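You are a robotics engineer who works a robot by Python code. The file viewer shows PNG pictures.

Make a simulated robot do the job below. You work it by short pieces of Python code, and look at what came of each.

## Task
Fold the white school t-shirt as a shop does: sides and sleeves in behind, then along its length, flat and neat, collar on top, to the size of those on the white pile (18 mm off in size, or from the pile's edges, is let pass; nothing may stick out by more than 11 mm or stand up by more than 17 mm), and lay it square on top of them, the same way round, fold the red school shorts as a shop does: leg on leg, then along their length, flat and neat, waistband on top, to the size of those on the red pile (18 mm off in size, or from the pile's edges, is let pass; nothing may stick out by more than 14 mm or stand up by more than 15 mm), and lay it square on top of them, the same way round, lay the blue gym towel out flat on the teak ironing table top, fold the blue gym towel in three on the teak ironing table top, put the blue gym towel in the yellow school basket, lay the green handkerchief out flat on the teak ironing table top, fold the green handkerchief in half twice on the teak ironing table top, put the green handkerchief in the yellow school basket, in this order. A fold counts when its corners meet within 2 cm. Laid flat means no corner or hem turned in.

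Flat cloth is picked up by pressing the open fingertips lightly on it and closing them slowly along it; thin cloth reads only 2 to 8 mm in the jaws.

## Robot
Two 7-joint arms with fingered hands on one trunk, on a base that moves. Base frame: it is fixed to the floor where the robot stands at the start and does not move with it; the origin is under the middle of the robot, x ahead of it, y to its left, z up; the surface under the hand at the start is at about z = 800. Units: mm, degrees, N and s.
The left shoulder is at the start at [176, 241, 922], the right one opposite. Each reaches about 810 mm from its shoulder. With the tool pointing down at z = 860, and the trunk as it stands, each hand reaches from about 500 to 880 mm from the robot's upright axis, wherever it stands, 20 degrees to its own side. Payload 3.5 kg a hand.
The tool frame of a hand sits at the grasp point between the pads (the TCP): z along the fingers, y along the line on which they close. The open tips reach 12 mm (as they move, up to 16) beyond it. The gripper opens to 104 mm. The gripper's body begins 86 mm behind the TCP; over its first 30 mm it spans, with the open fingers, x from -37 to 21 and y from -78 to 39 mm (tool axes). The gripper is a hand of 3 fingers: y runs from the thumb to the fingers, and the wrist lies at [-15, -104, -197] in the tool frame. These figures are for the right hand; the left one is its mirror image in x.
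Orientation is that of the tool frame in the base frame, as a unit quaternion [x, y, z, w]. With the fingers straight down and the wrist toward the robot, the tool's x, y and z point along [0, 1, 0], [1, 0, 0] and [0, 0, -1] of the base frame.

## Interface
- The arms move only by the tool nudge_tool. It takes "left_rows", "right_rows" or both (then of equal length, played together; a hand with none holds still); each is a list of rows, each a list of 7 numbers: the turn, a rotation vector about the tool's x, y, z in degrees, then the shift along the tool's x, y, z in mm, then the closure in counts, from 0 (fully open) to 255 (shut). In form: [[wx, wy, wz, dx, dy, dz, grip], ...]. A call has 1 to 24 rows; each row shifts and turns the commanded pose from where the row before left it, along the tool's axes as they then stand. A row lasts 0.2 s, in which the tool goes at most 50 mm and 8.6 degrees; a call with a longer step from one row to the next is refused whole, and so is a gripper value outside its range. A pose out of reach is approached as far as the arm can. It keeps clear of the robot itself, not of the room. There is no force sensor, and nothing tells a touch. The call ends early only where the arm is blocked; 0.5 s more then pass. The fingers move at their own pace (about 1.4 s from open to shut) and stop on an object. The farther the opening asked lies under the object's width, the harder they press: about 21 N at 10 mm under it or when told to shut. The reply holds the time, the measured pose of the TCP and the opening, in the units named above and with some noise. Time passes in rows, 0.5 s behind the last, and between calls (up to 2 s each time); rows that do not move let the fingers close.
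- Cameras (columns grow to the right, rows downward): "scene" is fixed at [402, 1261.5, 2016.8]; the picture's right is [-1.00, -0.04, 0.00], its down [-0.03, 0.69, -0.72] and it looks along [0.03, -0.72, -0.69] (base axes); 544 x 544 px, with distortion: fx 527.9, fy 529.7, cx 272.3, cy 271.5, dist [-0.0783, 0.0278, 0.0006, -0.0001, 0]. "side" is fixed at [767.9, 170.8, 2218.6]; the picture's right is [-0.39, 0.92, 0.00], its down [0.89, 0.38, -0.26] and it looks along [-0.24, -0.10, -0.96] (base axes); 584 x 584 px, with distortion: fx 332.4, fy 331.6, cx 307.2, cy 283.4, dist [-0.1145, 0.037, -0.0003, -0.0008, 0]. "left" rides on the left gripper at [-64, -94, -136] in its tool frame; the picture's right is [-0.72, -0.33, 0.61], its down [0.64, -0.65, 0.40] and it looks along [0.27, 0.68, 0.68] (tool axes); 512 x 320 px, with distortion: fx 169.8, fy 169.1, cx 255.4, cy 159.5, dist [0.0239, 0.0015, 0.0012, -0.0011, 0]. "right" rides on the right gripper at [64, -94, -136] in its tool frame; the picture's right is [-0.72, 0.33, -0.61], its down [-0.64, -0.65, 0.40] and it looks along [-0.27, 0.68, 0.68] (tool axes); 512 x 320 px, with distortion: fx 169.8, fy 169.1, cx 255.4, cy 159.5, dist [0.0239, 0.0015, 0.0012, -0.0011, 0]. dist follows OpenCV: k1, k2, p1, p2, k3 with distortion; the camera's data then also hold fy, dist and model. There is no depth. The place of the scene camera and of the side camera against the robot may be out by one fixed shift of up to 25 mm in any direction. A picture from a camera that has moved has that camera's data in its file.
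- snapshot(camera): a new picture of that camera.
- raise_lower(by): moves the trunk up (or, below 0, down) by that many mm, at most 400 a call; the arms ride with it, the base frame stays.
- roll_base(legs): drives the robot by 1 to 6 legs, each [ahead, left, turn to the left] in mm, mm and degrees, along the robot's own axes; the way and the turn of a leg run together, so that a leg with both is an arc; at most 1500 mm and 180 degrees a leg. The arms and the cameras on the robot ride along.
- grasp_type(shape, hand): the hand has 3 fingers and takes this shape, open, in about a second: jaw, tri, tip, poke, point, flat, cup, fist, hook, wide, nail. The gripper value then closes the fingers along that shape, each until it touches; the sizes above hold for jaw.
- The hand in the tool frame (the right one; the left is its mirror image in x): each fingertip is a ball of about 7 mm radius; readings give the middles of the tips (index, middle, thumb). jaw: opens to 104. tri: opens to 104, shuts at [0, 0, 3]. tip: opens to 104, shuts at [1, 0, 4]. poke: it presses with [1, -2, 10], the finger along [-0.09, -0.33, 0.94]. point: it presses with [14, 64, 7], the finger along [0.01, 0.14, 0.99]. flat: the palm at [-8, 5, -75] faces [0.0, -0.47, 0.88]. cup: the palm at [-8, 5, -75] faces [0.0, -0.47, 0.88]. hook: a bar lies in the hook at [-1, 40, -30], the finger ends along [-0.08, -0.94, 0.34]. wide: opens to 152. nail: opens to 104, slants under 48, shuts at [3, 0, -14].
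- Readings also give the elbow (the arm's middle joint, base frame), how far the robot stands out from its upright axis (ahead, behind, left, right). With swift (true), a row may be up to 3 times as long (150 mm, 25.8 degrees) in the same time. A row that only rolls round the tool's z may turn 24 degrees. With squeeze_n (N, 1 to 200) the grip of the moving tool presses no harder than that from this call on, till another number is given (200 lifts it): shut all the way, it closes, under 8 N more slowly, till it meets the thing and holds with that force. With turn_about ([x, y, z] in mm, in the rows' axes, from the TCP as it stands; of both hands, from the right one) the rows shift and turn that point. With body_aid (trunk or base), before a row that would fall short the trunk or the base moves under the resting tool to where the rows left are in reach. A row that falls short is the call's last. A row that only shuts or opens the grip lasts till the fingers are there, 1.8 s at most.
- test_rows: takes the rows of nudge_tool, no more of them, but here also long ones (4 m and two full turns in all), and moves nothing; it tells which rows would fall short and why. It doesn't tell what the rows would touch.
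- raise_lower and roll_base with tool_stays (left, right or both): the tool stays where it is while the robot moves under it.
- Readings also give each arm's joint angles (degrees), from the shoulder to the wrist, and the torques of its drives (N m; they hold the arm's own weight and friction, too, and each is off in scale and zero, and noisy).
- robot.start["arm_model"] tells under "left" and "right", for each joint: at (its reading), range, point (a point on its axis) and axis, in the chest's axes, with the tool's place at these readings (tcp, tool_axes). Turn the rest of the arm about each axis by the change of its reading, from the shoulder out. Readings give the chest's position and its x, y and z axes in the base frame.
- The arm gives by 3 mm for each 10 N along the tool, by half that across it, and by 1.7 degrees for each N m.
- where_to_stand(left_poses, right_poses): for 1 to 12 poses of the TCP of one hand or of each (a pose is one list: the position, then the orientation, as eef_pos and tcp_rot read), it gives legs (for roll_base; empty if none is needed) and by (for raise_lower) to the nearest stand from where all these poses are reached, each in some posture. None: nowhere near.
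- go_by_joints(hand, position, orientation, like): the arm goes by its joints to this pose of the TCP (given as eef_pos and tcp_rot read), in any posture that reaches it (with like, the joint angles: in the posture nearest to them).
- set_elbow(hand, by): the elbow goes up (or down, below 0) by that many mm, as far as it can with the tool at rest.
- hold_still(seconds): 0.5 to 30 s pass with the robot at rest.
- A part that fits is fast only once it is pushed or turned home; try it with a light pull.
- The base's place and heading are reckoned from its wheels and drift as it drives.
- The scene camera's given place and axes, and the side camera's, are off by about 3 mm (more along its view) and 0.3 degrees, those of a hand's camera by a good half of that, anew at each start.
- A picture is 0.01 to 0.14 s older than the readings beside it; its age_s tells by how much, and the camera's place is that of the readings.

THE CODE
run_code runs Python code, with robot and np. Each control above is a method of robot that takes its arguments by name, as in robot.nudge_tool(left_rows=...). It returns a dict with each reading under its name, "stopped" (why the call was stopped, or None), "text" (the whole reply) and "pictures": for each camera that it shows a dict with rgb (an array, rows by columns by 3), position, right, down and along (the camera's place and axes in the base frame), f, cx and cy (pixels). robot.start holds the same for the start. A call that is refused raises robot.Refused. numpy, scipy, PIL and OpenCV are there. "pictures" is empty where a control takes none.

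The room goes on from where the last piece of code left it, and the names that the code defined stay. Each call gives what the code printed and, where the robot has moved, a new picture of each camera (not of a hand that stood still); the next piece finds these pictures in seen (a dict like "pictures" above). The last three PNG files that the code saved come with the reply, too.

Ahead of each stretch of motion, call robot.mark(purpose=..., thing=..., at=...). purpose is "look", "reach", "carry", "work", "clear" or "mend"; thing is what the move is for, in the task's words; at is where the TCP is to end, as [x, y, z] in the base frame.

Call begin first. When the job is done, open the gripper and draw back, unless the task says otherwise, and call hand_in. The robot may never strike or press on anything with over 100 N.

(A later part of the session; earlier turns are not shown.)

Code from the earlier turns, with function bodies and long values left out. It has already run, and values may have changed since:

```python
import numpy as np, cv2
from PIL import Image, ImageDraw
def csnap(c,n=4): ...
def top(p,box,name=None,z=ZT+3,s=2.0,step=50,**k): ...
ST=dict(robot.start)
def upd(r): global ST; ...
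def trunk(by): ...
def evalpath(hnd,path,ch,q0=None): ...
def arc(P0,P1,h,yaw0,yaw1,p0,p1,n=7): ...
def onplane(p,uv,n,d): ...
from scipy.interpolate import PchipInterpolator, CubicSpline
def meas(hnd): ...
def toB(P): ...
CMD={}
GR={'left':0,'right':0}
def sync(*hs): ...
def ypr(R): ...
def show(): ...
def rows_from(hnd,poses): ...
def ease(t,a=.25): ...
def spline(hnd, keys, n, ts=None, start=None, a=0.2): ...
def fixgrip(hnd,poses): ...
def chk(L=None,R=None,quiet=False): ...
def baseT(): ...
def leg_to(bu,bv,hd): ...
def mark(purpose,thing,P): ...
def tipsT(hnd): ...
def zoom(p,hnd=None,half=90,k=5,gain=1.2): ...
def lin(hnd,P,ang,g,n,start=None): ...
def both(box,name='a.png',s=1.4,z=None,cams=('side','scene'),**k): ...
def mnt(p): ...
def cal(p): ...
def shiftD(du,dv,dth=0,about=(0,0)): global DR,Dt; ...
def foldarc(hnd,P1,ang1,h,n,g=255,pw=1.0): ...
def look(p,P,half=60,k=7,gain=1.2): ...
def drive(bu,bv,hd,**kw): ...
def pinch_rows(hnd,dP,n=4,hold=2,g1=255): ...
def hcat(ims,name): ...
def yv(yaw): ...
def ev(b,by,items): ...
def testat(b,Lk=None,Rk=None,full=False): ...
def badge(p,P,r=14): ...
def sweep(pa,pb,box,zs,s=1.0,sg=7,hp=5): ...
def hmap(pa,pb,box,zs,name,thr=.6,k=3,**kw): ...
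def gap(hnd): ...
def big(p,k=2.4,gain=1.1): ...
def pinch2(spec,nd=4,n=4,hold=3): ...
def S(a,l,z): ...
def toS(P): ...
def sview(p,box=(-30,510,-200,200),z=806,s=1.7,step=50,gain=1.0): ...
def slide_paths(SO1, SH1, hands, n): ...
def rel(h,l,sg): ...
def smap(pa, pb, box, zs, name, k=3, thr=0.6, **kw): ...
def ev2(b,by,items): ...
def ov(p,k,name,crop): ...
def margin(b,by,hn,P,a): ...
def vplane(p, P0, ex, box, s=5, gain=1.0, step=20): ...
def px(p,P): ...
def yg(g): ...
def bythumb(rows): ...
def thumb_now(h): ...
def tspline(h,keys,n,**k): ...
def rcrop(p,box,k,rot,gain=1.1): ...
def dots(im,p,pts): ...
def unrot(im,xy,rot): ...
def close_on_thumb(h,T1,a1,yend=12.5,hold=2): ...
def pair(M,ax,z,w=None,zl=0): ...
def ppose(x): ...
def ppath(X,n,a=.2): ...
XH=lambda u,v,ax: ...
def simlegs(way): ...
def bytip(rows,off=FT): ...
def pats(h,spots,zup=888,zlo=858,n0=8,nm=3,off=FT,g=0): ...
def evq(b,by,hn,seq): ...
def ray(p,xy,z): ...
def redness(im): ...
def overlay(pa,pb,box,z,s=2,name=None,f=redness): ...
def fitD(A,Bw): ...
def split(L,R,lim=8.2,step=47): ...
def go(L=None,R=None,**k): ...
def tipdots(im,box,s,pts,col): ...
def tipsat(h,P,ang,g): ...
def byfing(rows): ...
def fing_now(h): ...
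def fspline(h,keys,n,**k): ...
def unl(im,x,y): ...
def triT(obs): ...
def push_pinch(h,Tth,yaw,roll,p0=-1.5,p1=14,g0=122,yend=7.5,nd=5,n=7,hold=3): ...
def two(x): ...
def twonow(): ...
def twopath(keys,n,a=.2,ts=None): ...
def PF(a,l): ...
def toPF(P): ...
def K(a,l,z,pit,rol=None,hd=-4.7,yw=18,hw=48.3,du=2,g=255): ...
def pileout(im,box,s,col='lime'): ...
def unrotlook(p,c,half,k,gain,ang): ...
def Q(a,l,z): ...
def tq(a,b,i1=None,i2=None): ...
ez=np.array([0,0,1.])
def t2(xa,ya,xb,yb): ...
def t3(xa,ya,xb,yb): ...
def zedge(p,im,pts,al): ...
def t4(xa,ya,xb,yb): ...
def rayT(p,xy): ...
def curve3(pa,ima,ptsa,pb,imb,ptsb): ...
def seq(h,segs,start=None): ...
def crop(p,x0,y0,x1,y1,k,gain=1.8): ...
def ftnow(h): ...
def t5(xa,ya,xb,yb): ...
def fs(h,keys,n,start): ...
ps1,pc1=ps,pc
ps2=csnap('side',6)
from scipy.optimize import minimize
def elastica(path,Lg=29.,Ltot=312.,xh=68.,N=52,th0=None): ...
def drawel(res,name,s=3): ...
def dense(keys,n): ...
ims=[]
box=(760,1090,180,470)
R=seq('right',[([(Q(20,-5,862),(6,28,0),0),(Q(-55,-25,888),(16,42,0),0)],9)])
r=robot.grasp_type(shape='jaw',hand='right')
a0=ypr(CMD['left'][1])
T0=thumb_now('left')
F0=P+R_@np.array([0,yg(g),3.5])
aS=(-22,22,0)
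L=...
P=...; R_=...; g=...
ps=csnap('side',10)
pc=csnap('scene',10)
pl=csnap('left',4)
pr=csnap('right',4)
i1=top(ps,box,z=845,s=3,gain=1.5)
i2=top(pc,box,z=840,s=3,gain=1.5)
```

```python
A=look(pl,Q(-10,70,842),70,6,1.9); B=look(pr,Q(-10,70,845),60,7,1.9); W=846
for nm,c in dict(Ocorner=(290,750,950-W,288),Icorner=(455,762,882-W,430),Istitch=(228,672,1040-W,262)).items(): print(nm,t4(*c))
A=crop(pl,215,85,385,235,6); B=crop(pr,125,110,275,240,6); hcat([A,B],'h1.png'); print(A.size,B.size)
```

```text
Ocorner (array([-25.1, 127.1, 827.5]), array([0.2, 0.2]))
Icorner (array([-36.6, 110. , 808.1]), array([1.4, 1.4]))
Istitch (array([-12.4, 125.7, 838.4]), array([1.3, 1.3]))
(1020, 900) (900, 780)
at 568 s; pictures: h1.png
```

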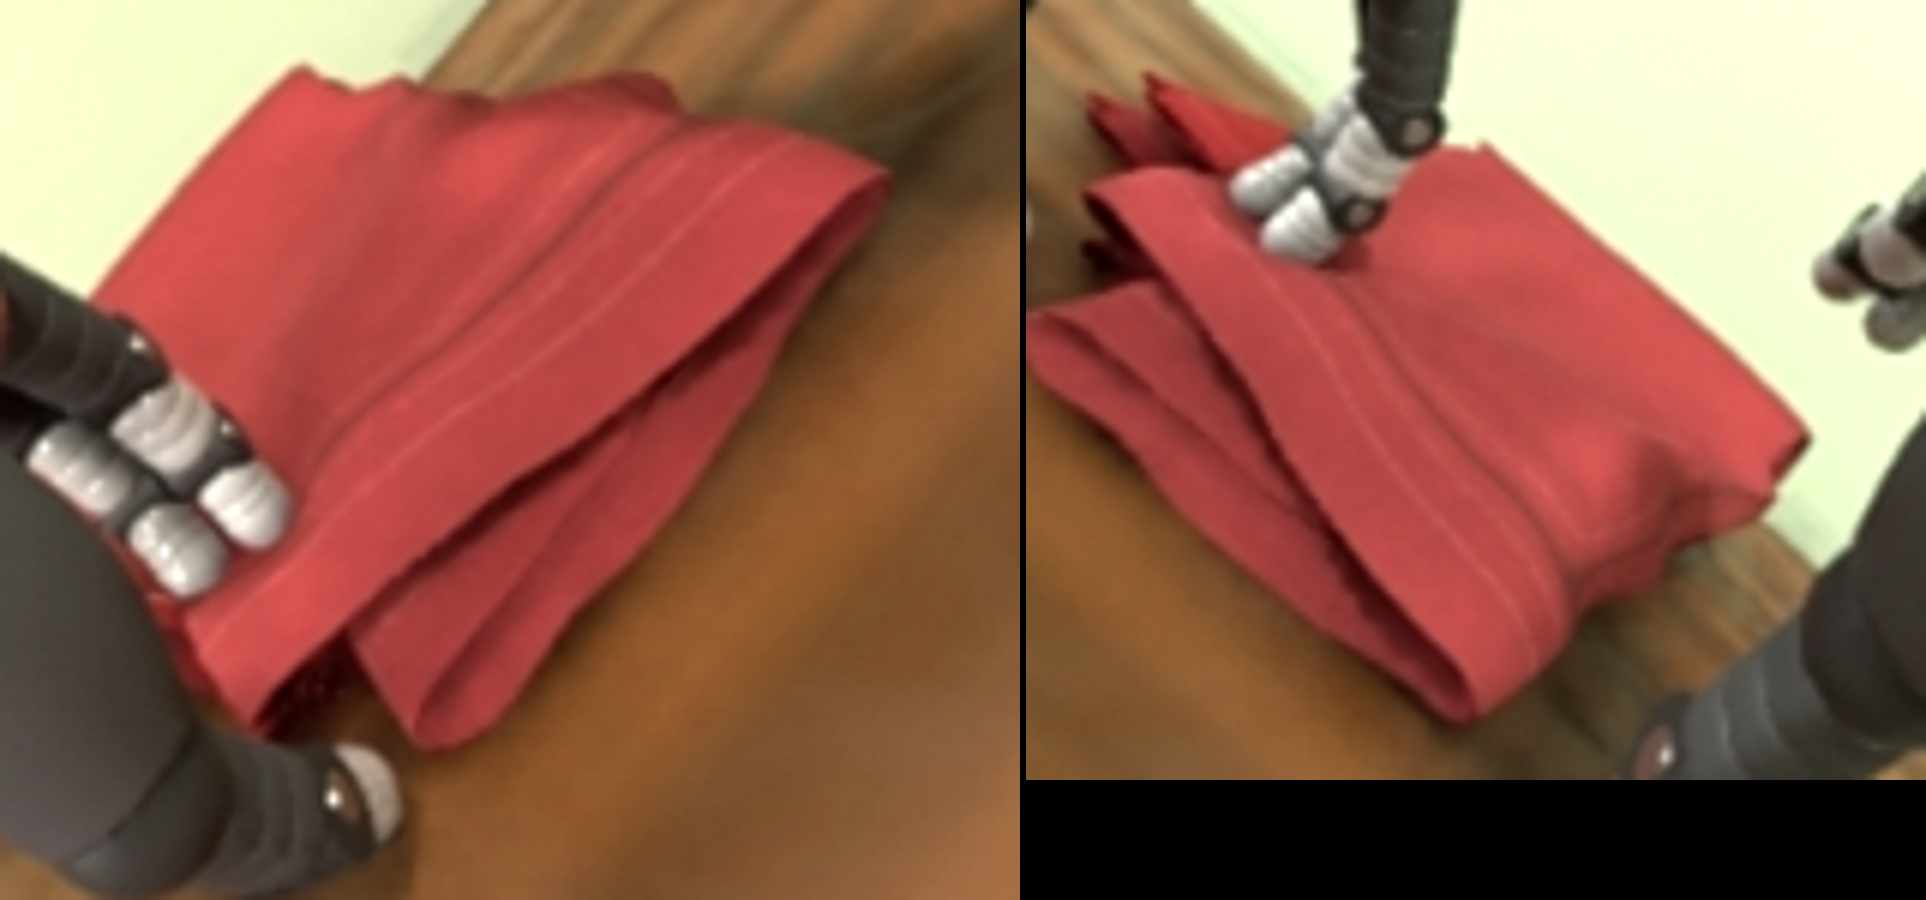

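```python
W=1026
for nm,c in dict(crease=(888,177,1470-W,718),stitch=(790,132,1535-W,672),bandEnd=(690,115,1575-W,610)).items(): print(nm,t4(*c))
print(curve3(pl,A,[(495,722),(560,622),(650,520),(720,440),(775,360),(810,290),(860,225)],pr,B,[(x-W,y) for x,y in [(1030,365),(1060,400),(1120,440),(1160,500),(1240,568),(1320,632),(1380,668),(1420,700),(1455,722)]]).round(0))
print(curve3(pl,A,[(350,625),(450,540),(560,455),(660,375),(760,285),(830,215)],pr,B,[(x-W,y) for x,y in [(1090,200),(1150,255),(1230,375),(1310,500),(1380,590),(1450,660),(1475,705)]]).round(0))
```

```text
crease (array([-34.2, -11.5, 812.2]), array([0.8, 0.8]))
stitch (array([-17.2, -14.1, 820.1]), array([1.9, 1.9]))
bandEnd (array([ -2. , -10.5, 829. ]), array([2.2, 2.2]))
[[-28. 100. 793.   0.]
 [ -5.  76. 778.   0.]
 [-15.  51. 786.   0.]
 [-23.  34. 793.   0.]
 [-24.  17. 797.   0.]
 [-16.  -0. 795.   0.]
 [-25.  -9. 804.   1.]]
[[  6. 106. 807.   0.]
 [121.  69. 728.   0.]
 [ 30.  44. 780.   0.]
 [ -6.  28. 800.   0.]
 [-26.  12. 812.   0.]
 [-33.  -1. 816.   0.]]
at 568 s; pictures: none, as the robot has not moved
```

```python
aT=(-42,43,0)
L=tspline('left',[(np.array(Q(-44,140,824)),(-30,34,0),125),(np.array(Q(-24,152,813)),(-40,42,0),118),(np.array(Q(-15.5,136,809.5)),aT,118),(np.array(Q(-15.5,102,809.5)),aT,118)],12)
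L+=bythumb(seq('left',[([(Q(-16,101,822),(-38,45,0),118),(Q(-17,100,836),(-23,49,0),118)],7)],start=(np.array(Q(-15.5,102,809.5)),aT,118)))
for P,R_,g in L[::2]:
    t=P+R_@np.array([0,yg(g),3.5]); c=P+R_@np.array([-64,-94,-136.]); print('fing',np.round(toPF(t[:2])),round(t[2]),'cam',np.round(toPF(c[:2])),round(c[2]))
chk(L,None)
go(L,None); show(); print(ST['left_elbow'],ST['right_elbow'])
pl=csnap('left',4); pr=csnap('right',4)
hcat([look(pl,Q(-15,70,836),70,6,1.9),look(pr,Q(-15,70,836),60,7,1.9)],'h1.png')
```

```text
fing [  4. 105.] 841 cam [-176.   95.] 922
fing [  6. 111.] 853 cam [-183.  114.] 916
fing [  8. 116.] 862 cam [-186.  138.] 905
fing [ 14. 120.] 863 cam [-180.  166.] 887
fing [ 26. 105.] 858 cam [-164.  170.] 871
fing [27. 74.] 858 cam [-163.  139.] 871
fing [26. 71.] 863 cam [-165.  131.] 874
fing [27. 76.] 879 cam [-170.  115.] 881
fing [27. 81.] 887 cam [-173.   97.] 884
fing [28. 85.] 890 cam [-173.   84.] 883
left 19 max turn 4.2 max step 18.4
every row is in reach
left fingertips at the last pose, as now bent (base frame): [[727.0, 534.0, 885.0], [729.0, 551.0, 885.0], [689.0, 546.0, 841.0]]
left P [835.4 325.9 865.5] ypr [-22.5  49.1   0.2] w 55.0 meas-cmd [0.7 2.1 0.5] tips [[-6.1, 35.2, 2.6], [11.3, 35.4, 2.8], [0.5, -36.9, 2.9]] tipz [883.4 883.4 828.7]
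     q [93.4, 30.8, -94.5, 103.5, -15.3, -55.9, 97.3] tau [11.58, 0.19, 7.13, 1.15, -0.73, -0.14, 0.04]
right P [765.6 210.8 887.6] ypr [16.2 41.1  0.2] w 100.2 meas-cmd [-1.5  0.2 -0.4] tips [[6.2, 59.6, 3.2], [-12.0, 58.1, 4.6], [1.0, -59.1, 1.1]] tipz [917.4 915.3 840.9]
     q [95.4, 46.3, -89.4, 122.0, 1.6, -55.5, 84.9] tau [16.09, -0.02, 4.22, 1.59, -0.6, 0.08, 0.2]
[344.3, 808.5, 965.1] [462.3, 13.3, 984.7]
at 573 s; pictures: scene, left, side, h1.png
```

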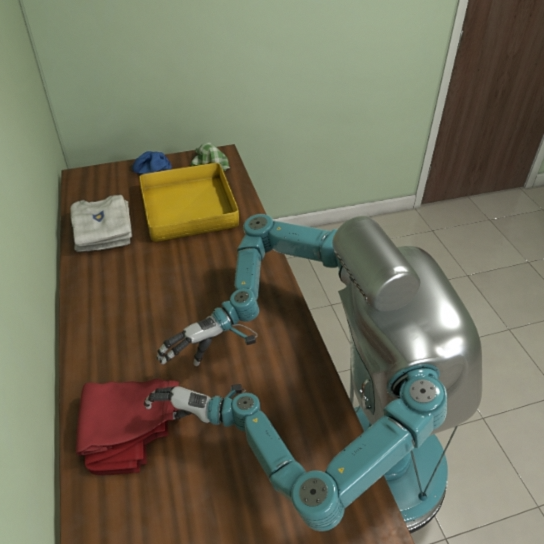

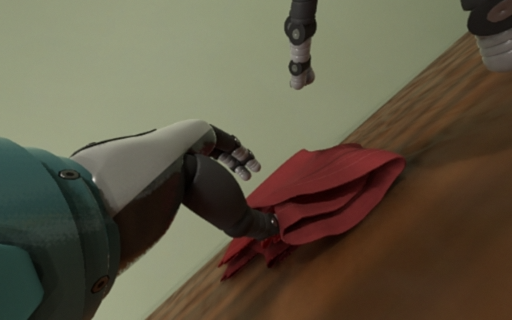

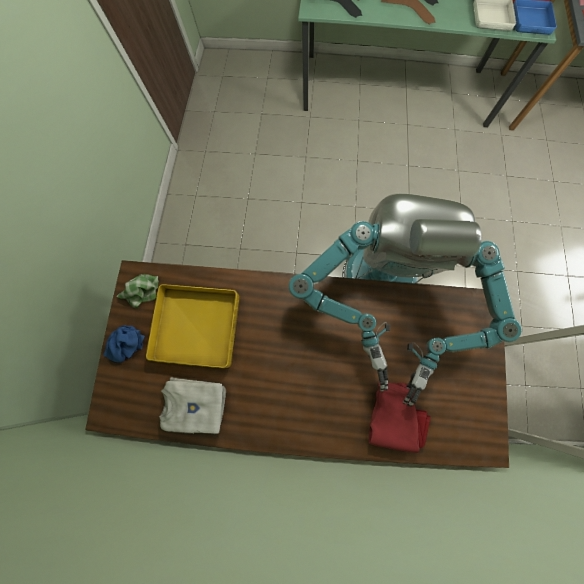

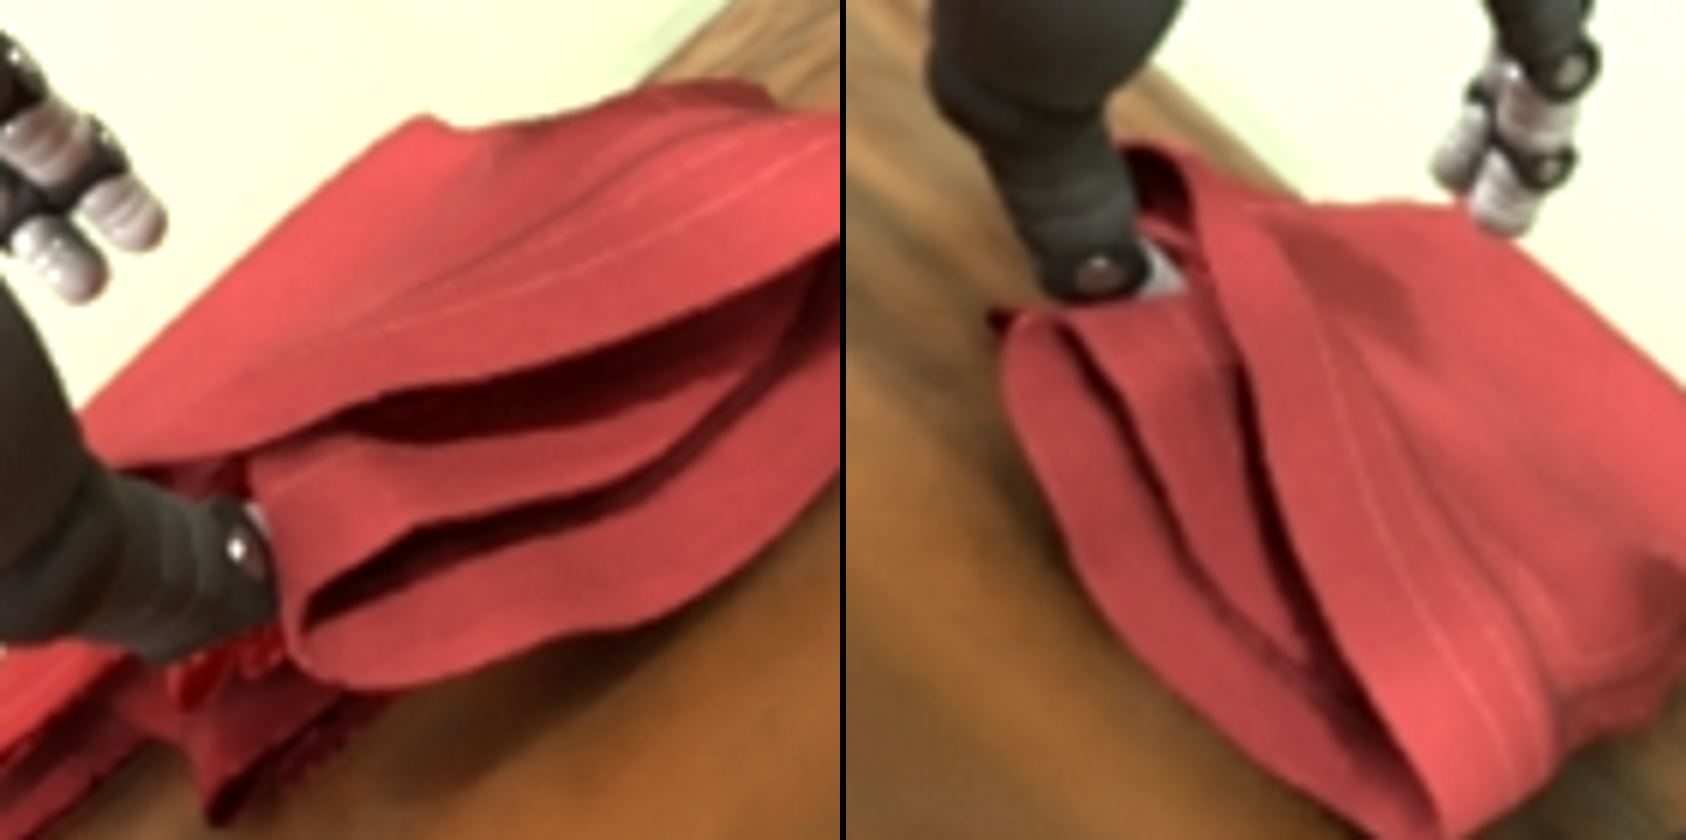

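```python
A=look(pl,Q(-15,70,836),70,6,1.9); B=look(pr,Q(-15,70,836),60,7,1.9); W=846
for nm,c in dict(Icorner=(303,635,1040-W,315),seamStitch=(265,495,1185-W,298),ply3kink=(415,525,1105-W,375),thumbpin=(237,548,1097-W,272)).items(): print(nm,t4(*c))
print([np.r_[toPF(t[:2]),t[2]].round(1) for t in tipsT('left')])
a=look(pl,Q(-20,98,836),30,14,2.0); b=look(pr,Q(-20,98,836),24,17,2.0); hcat([a,b],'h1.png')
ps=csnap('side',10); pc=csnap('scene',10)
i1=top(ps,(770,900,200,400),z=830,s=4.5,step=20,gain=1.6); i2=top(pc,(770,900,200,400),z=830,s=4.5,step=20,gain=1.6); hcat([i1,i2],'h2.png')
```

```text
Icorner (array([-43.4, 100.2, 835.2]), array([0.4, 0.4]))
seamStitch (array([-24.5,  94.1, 846.4]), array([0.1, 0.1]))
ply3kink (array([-49.1,  81.4, 838.4]), array([0.2, 0.2]))
thumbpin (array([-40.6,  99.6, 846.7]), array([1.1, 1.1]))
[array([ 25.6,  82. , 890.4]), array([ 31.2,  98.5, 890.4]), array([-17.1, 102.8, 835.7])]
at 573 s; pictures: h1.png, h2.png
```

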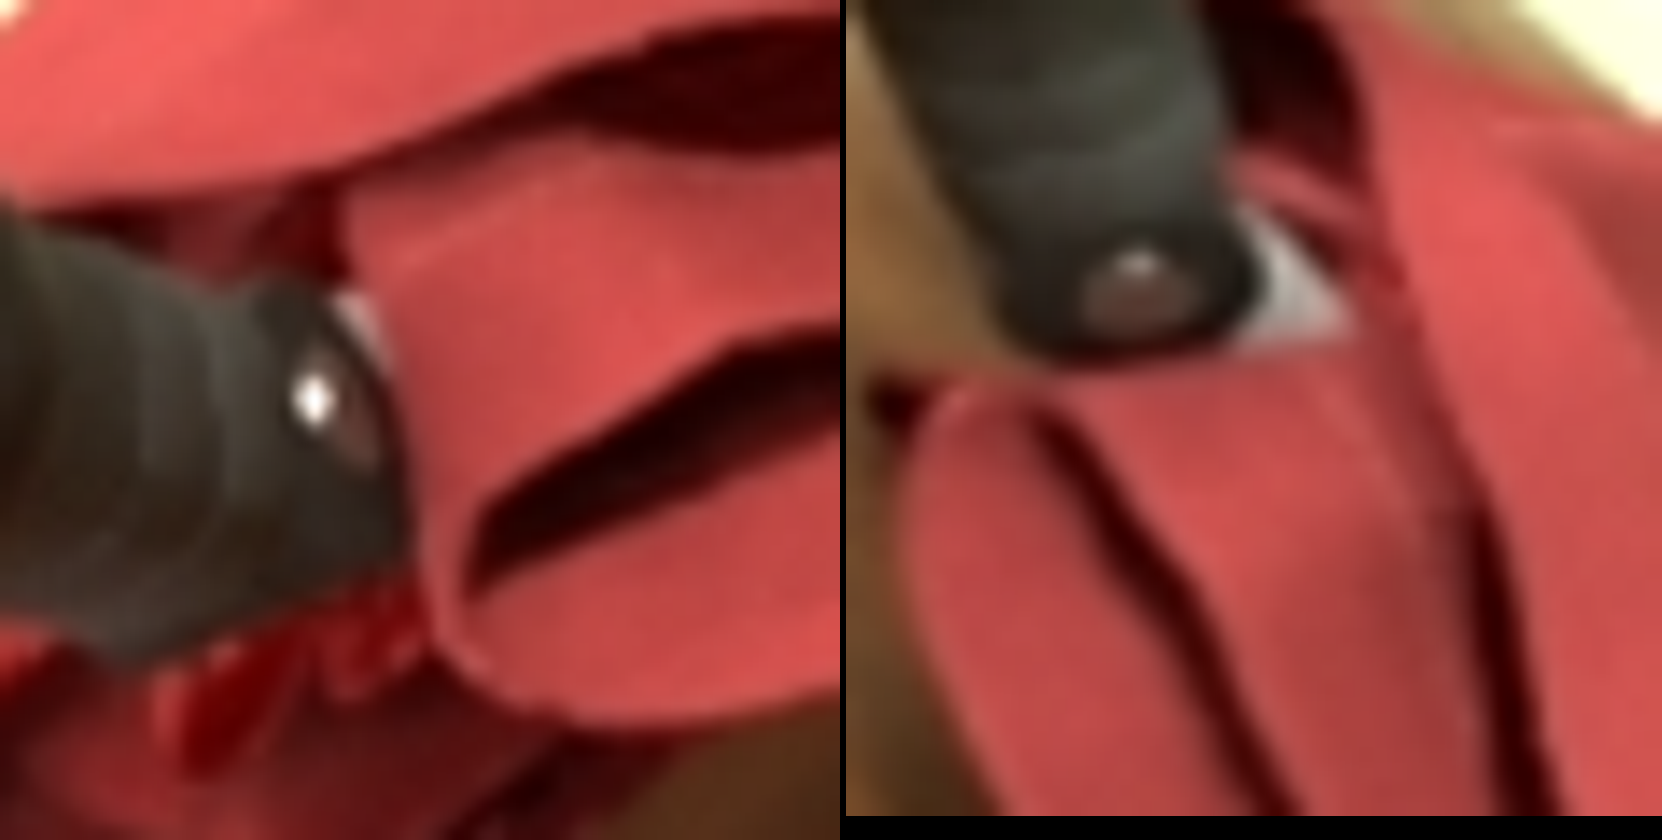

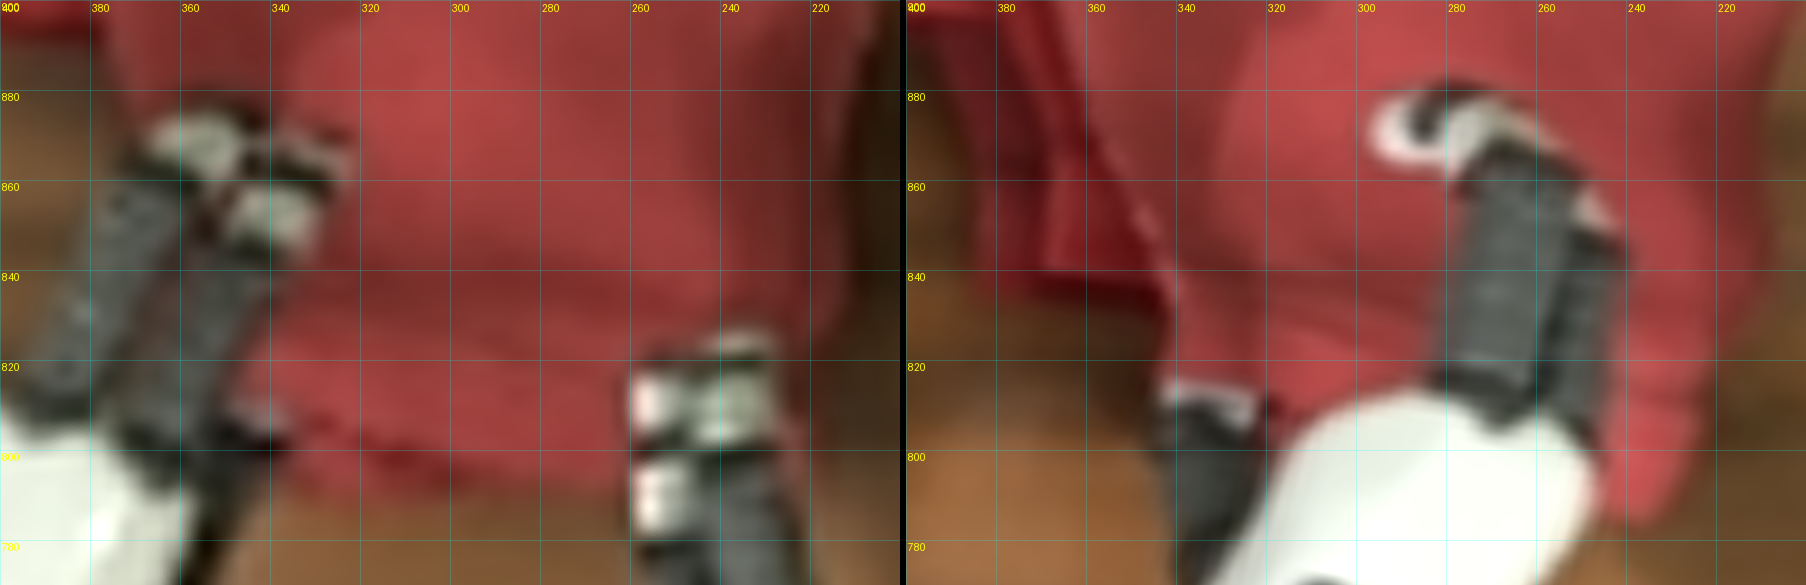

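```python
aU=(-22,49,0)
L=close_on_thumb('left',np.array(Q(-9,107,840)),aU)
P1,R1,_=L[-1]
L+=seq('left',[([(Q(-32,94,872),(-21,47,0),255)],7)],start=(P1,aU,255))
R=seq('right',[([(Q(-62,-8,868),(18,48,0),120)],len(L))])
chk(L,R,quiet=True)
mark('mend','red school shorts',L[-1][0])
go(L,R); show(); print(ST['left_elbow'],ST['right_elbow'])
ps=csnap('side',10); pc=csnap('scene',10); pl=csnap('left',4); pr=csnap('right',4)
A=look(pl,Q(-35,55,845),70,6,1.9); B=look(pr,Q(-35,55,845),70,6,1.9); hcat([A,B],'h1.png')
i1=top(ps,box,z=845,s=3,gain=1.5); i2=top(pc,box,z=840,s=3,gain=1.5)
pileout(i1,box,3); pileout(i2,box,3); hcat([i1,i2],'h3.png')
```

```text
left P [801.  329.5 872.4] ypr [-20.5  47.4  -0.1] w 0.0 meas-cmd [1.2 2.2 0.4] tips [[-5.4, -0.2, 2.5], [6.4, 1.9, 3.7], [1.5, -11.9, 3.3]] tipz [863.6 864.3 854.4]
     q [94.6, 32.1, -95.5, 112.4, -11.9, -65.2, 95.2] tau [11.44, 0.78, 7.07, 0.73, -0.81, -0.13, 0.14]
right P [760.2 228.  868.4] ypr [18.  47.   0.1] w 55.9 meas-cmd [-1.3 -0.1  0.4] tips [[5.8, 34.1, 3.0], [-10.9, 35.2, 4.3], [-0.1, -36.4, 3.0]] tipz [884.3 884.2 832.7]
     q [87.2, 44.6, -88.6, 121.5, -14.0, -54.6, 90.0] tau [16.18, 0.43, 4.08, 2.58, -0.54, -0.04, 0.15]
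[338.0, 822.9, 970.0] [454.0, 17.6, 950.9]
at 576 s; pictures: scene, right, left, side, h1.png, h3.png
```

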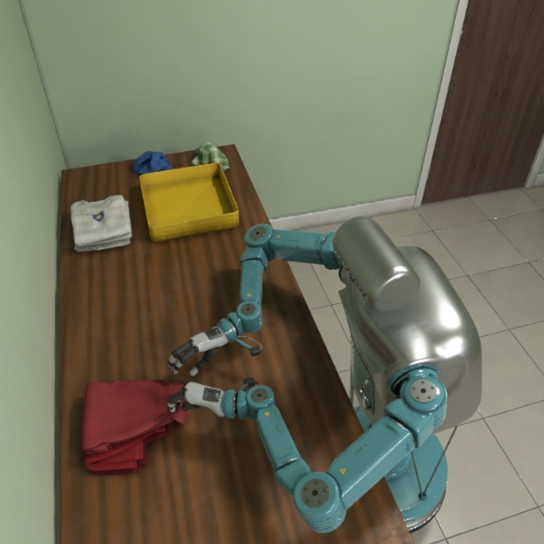

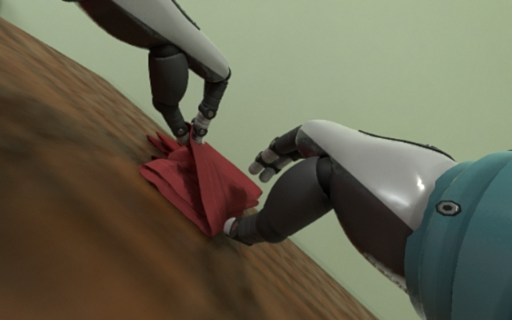

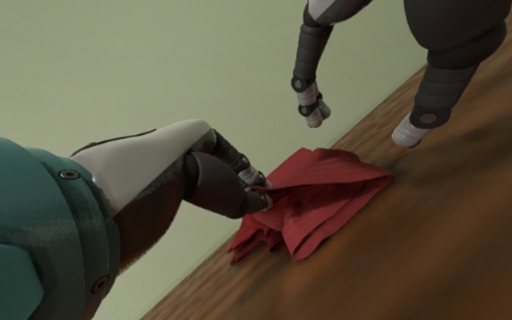

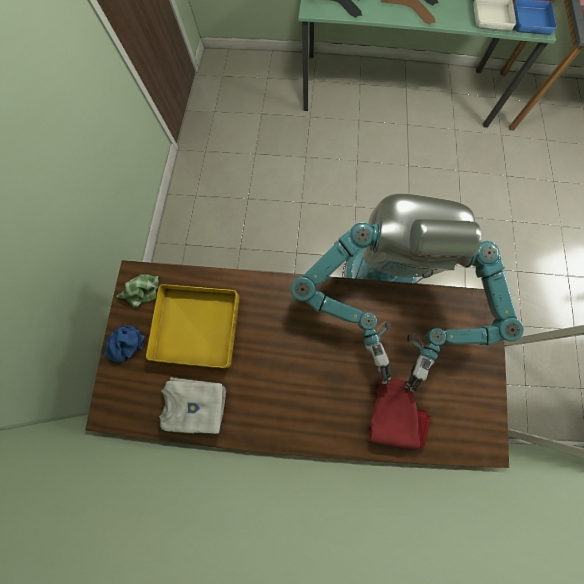

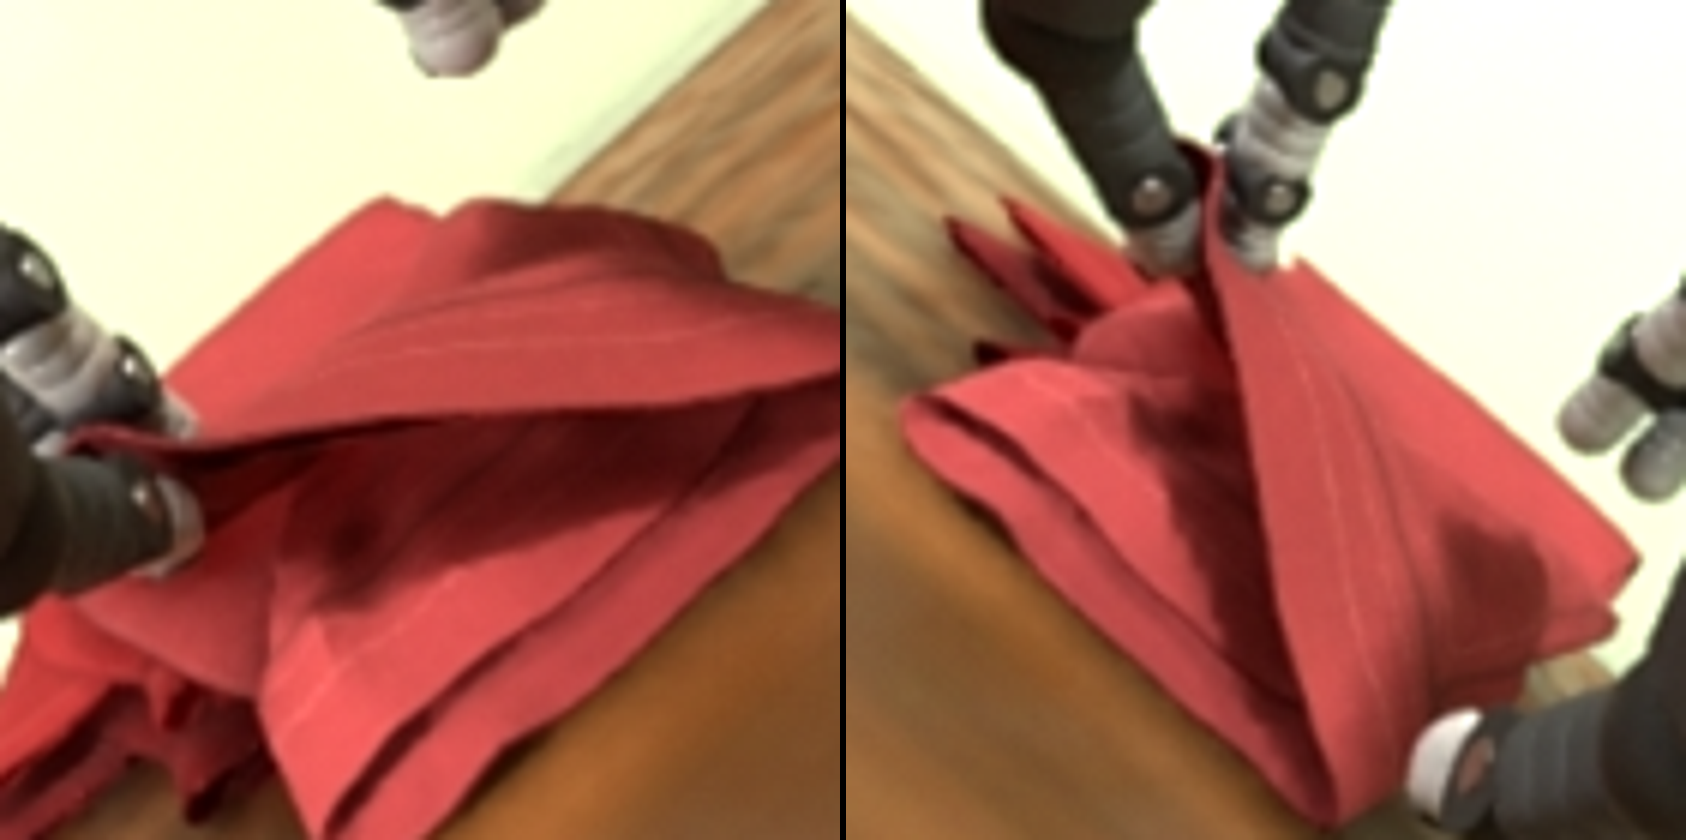

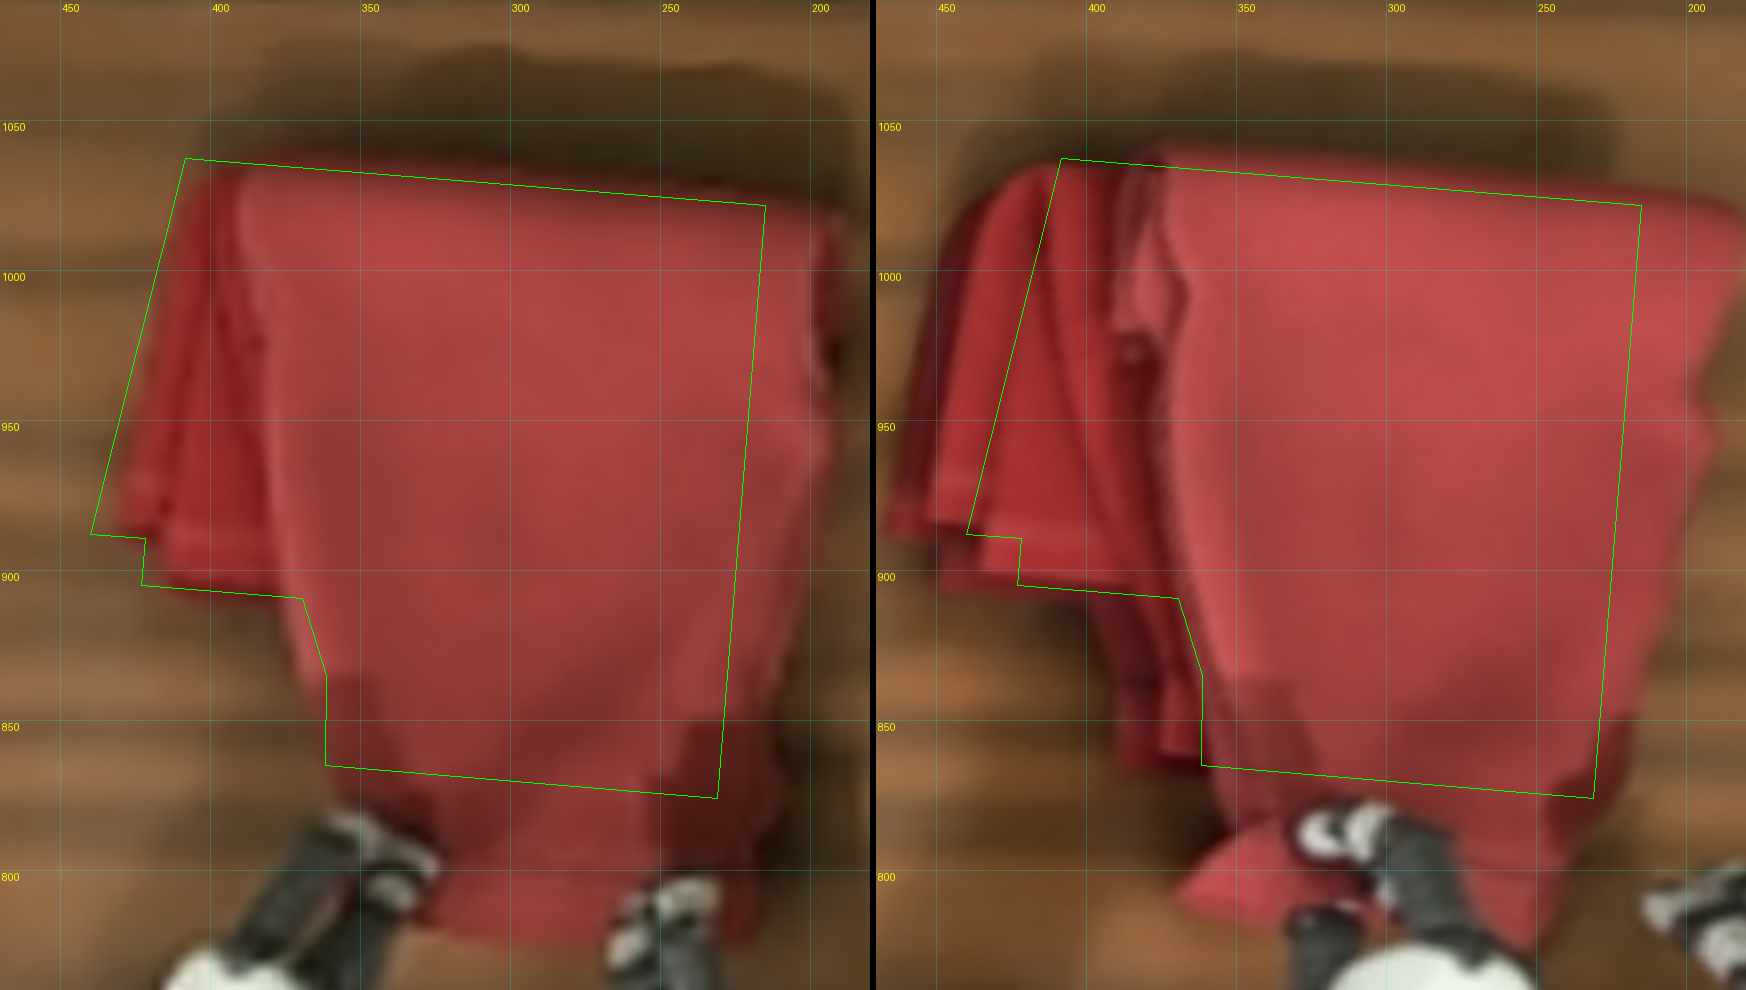

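```python
L=seq('left',[([(Q(-30,92,918),(-24,45,0),255)],6)])
mark('mend','red school shorts',L[-1][0])
go(L,None); show(); print(ST['left_elbow'],ST['right_elbow'])
ps=csnap('side',10); pc=csnap('scene',10); pl=csnap('left',4); pr=csnap('right',4)
A=look(pl,Q(-35,45,850),84,5,1.9); B=look(pr,Q(-35,55,860),70,6,1.9); hcat([A,B],'h1.png')
i1=top(ps,box,z=845,s=3,gain=1.5); i2=top(pc,box,z=840,s=3,gain=1.5)
pileout(i1,box,3); pileout(i2,box,3); hcat([i1,i2],'h3.png')
```

```text
left P [801.  326.7 919.4] ypr [-23.7  45.1   0.2] w 0.0 meas-cmd [-0.7  1.6  1.4] tips [[-5.4, -0.2, 2.5], [10.9, 1.3, 4.8], [1.9, -11.3, 4.4]] tipz [910.5 910.  901.3]
     q [101.7, 33.9, -93.1, 114.2, 0.3, -61.1, 89.8] tau [11.76, 0.62, 7.12, 0.19, -0.78, 0.05, 0.05]
right P [760.2 227.9 868.5] ypr [18.  47.   0.1] w 55.9 meas-cmd [-1.4 -0.2  0.5] tips [[5.8, 34.1, 3.0], [-10.9, 35.2, 4.3], [-0.1, -36.4, 3.0]] tipz [884.4 884.3 832.8]
     q [87.0, 44.6, -88.7, 121.3, -14.2, -54.5, 90.1] tau [16.01, 0.17, 4.05, 2.56, -0.57, -0.09, 0.19]
[337.2, 828.2, 1007.4] [455.2, 18.2, 952.0]
at 578 s; pictures: scene, left, side, h1.png, h3.png
```

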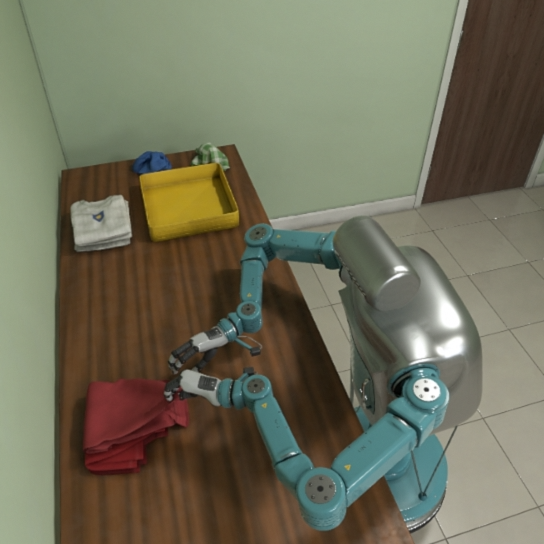

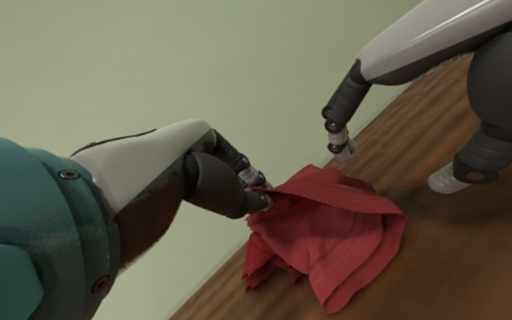

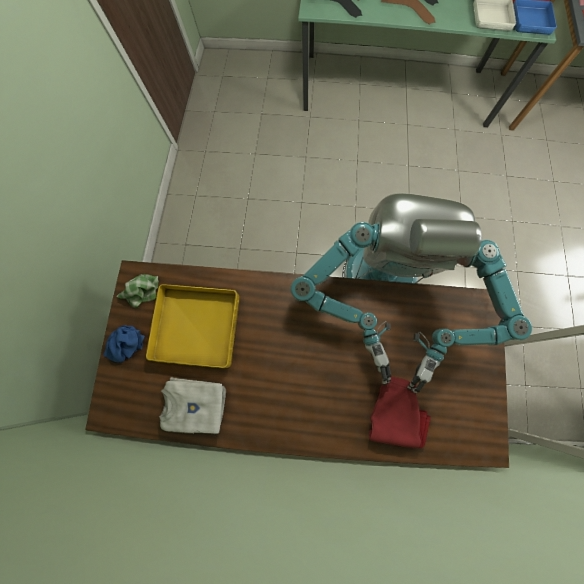

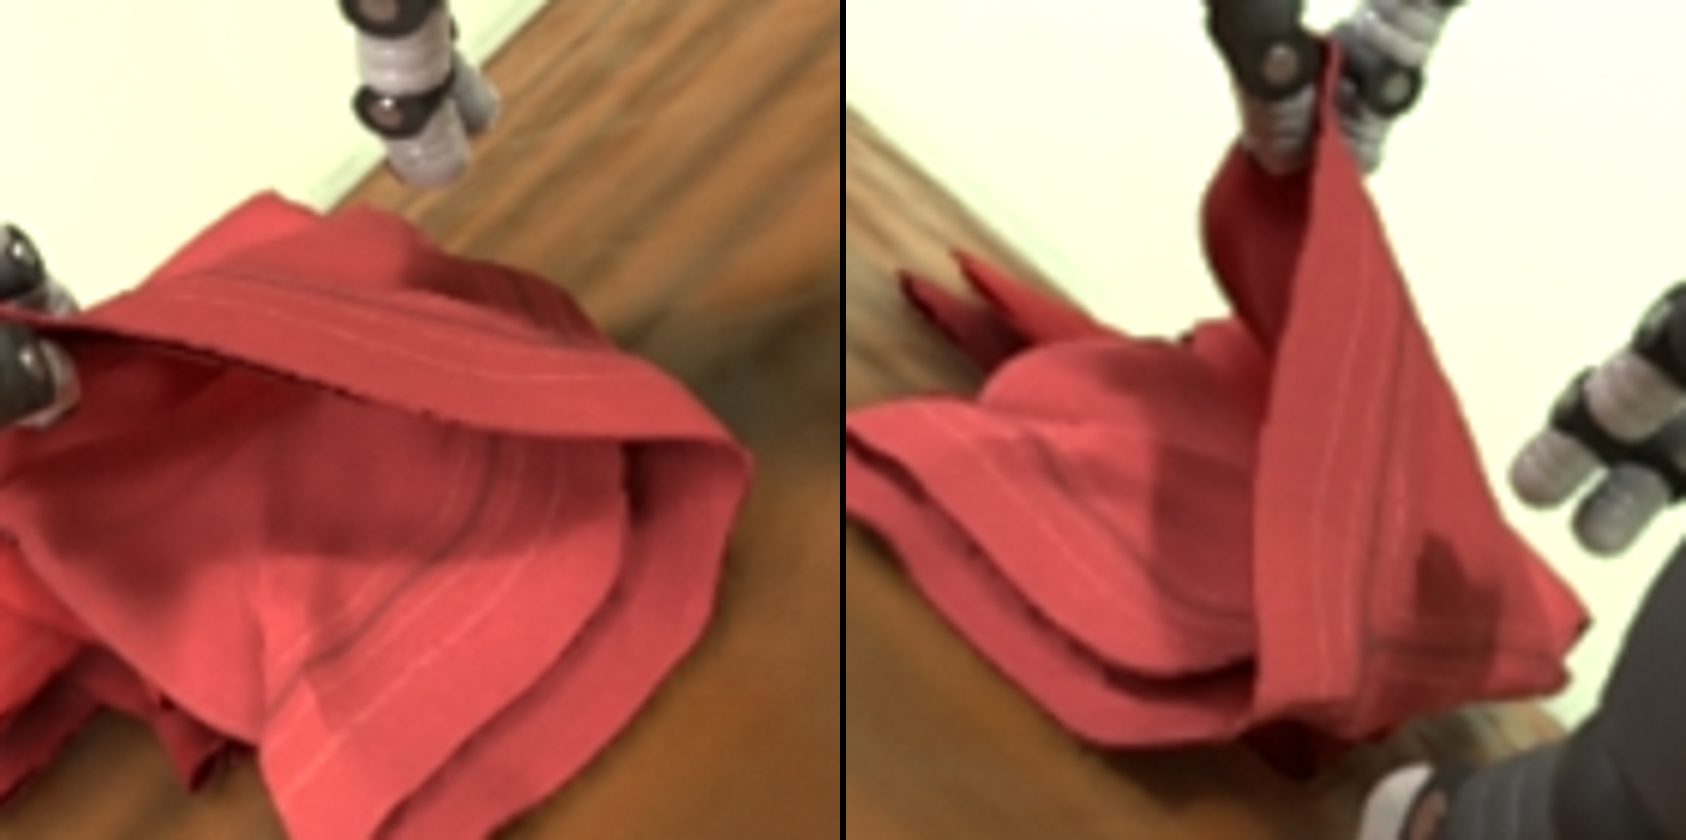

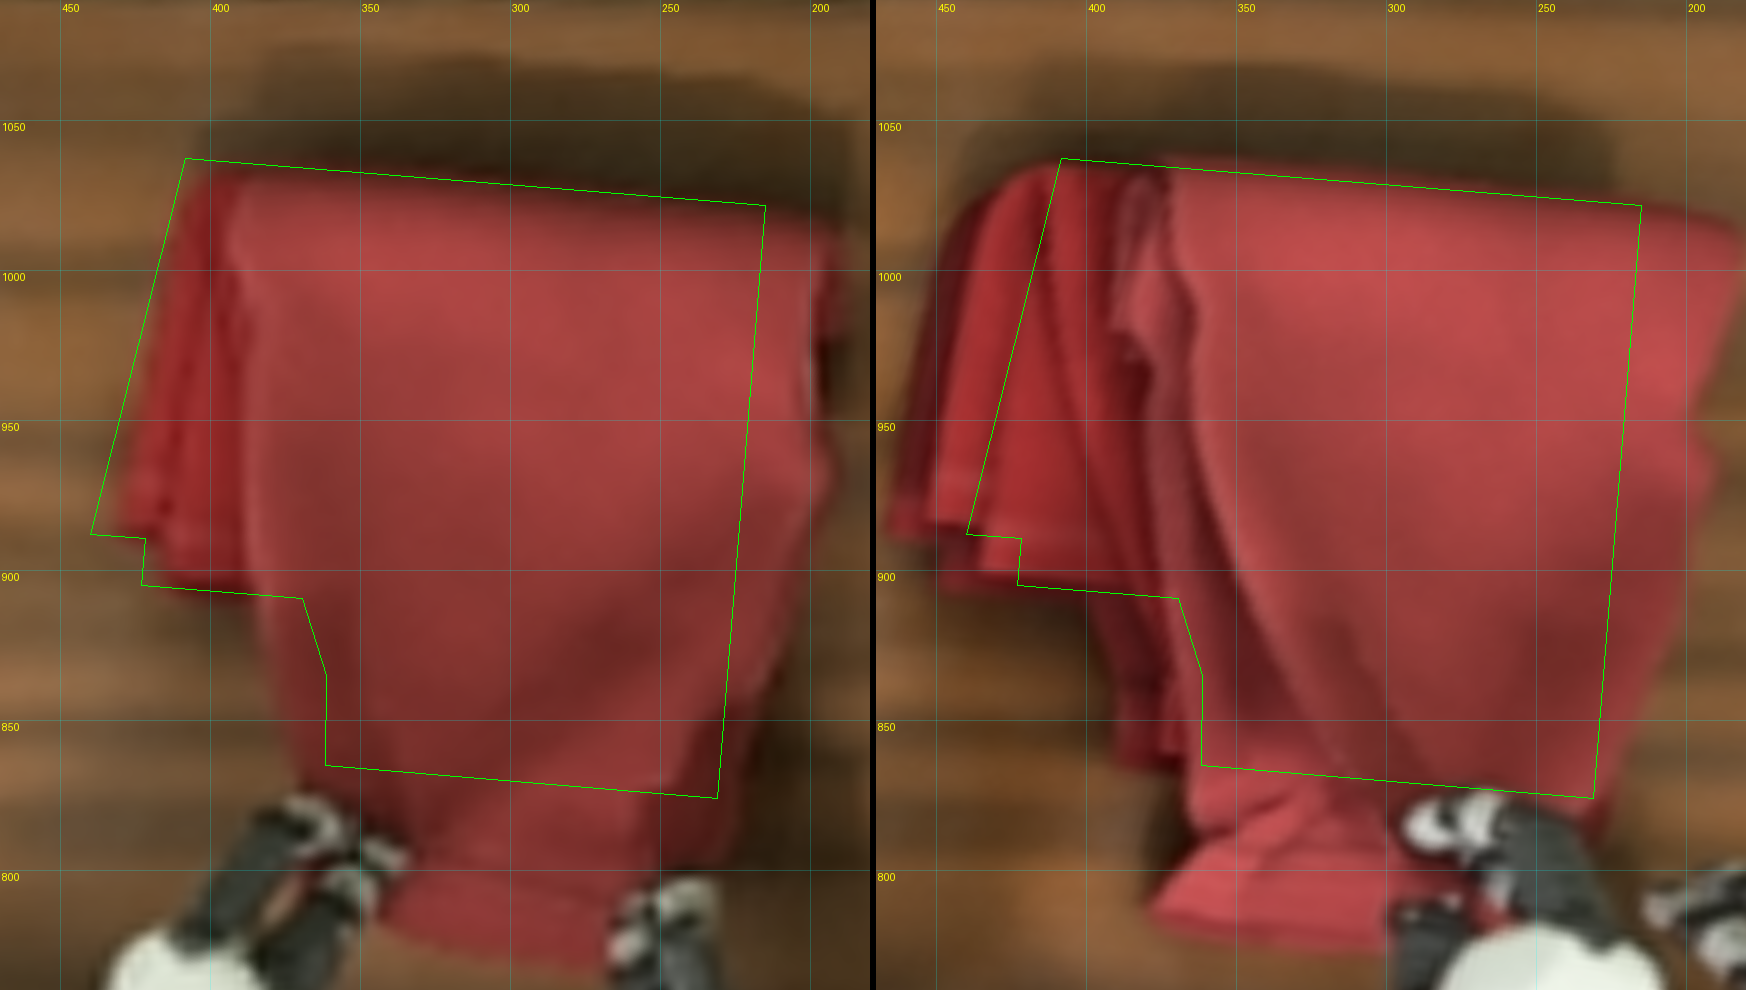

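```python
A=crop(pl,280,160,420,320,6); B=crop(pr,135,120,270,255,7); hcat([A,B],'h1.png'); print(A.size,B.size)
```

```text
(840, 960) (945, 945)
at 578 s; pictures: h1.png
```

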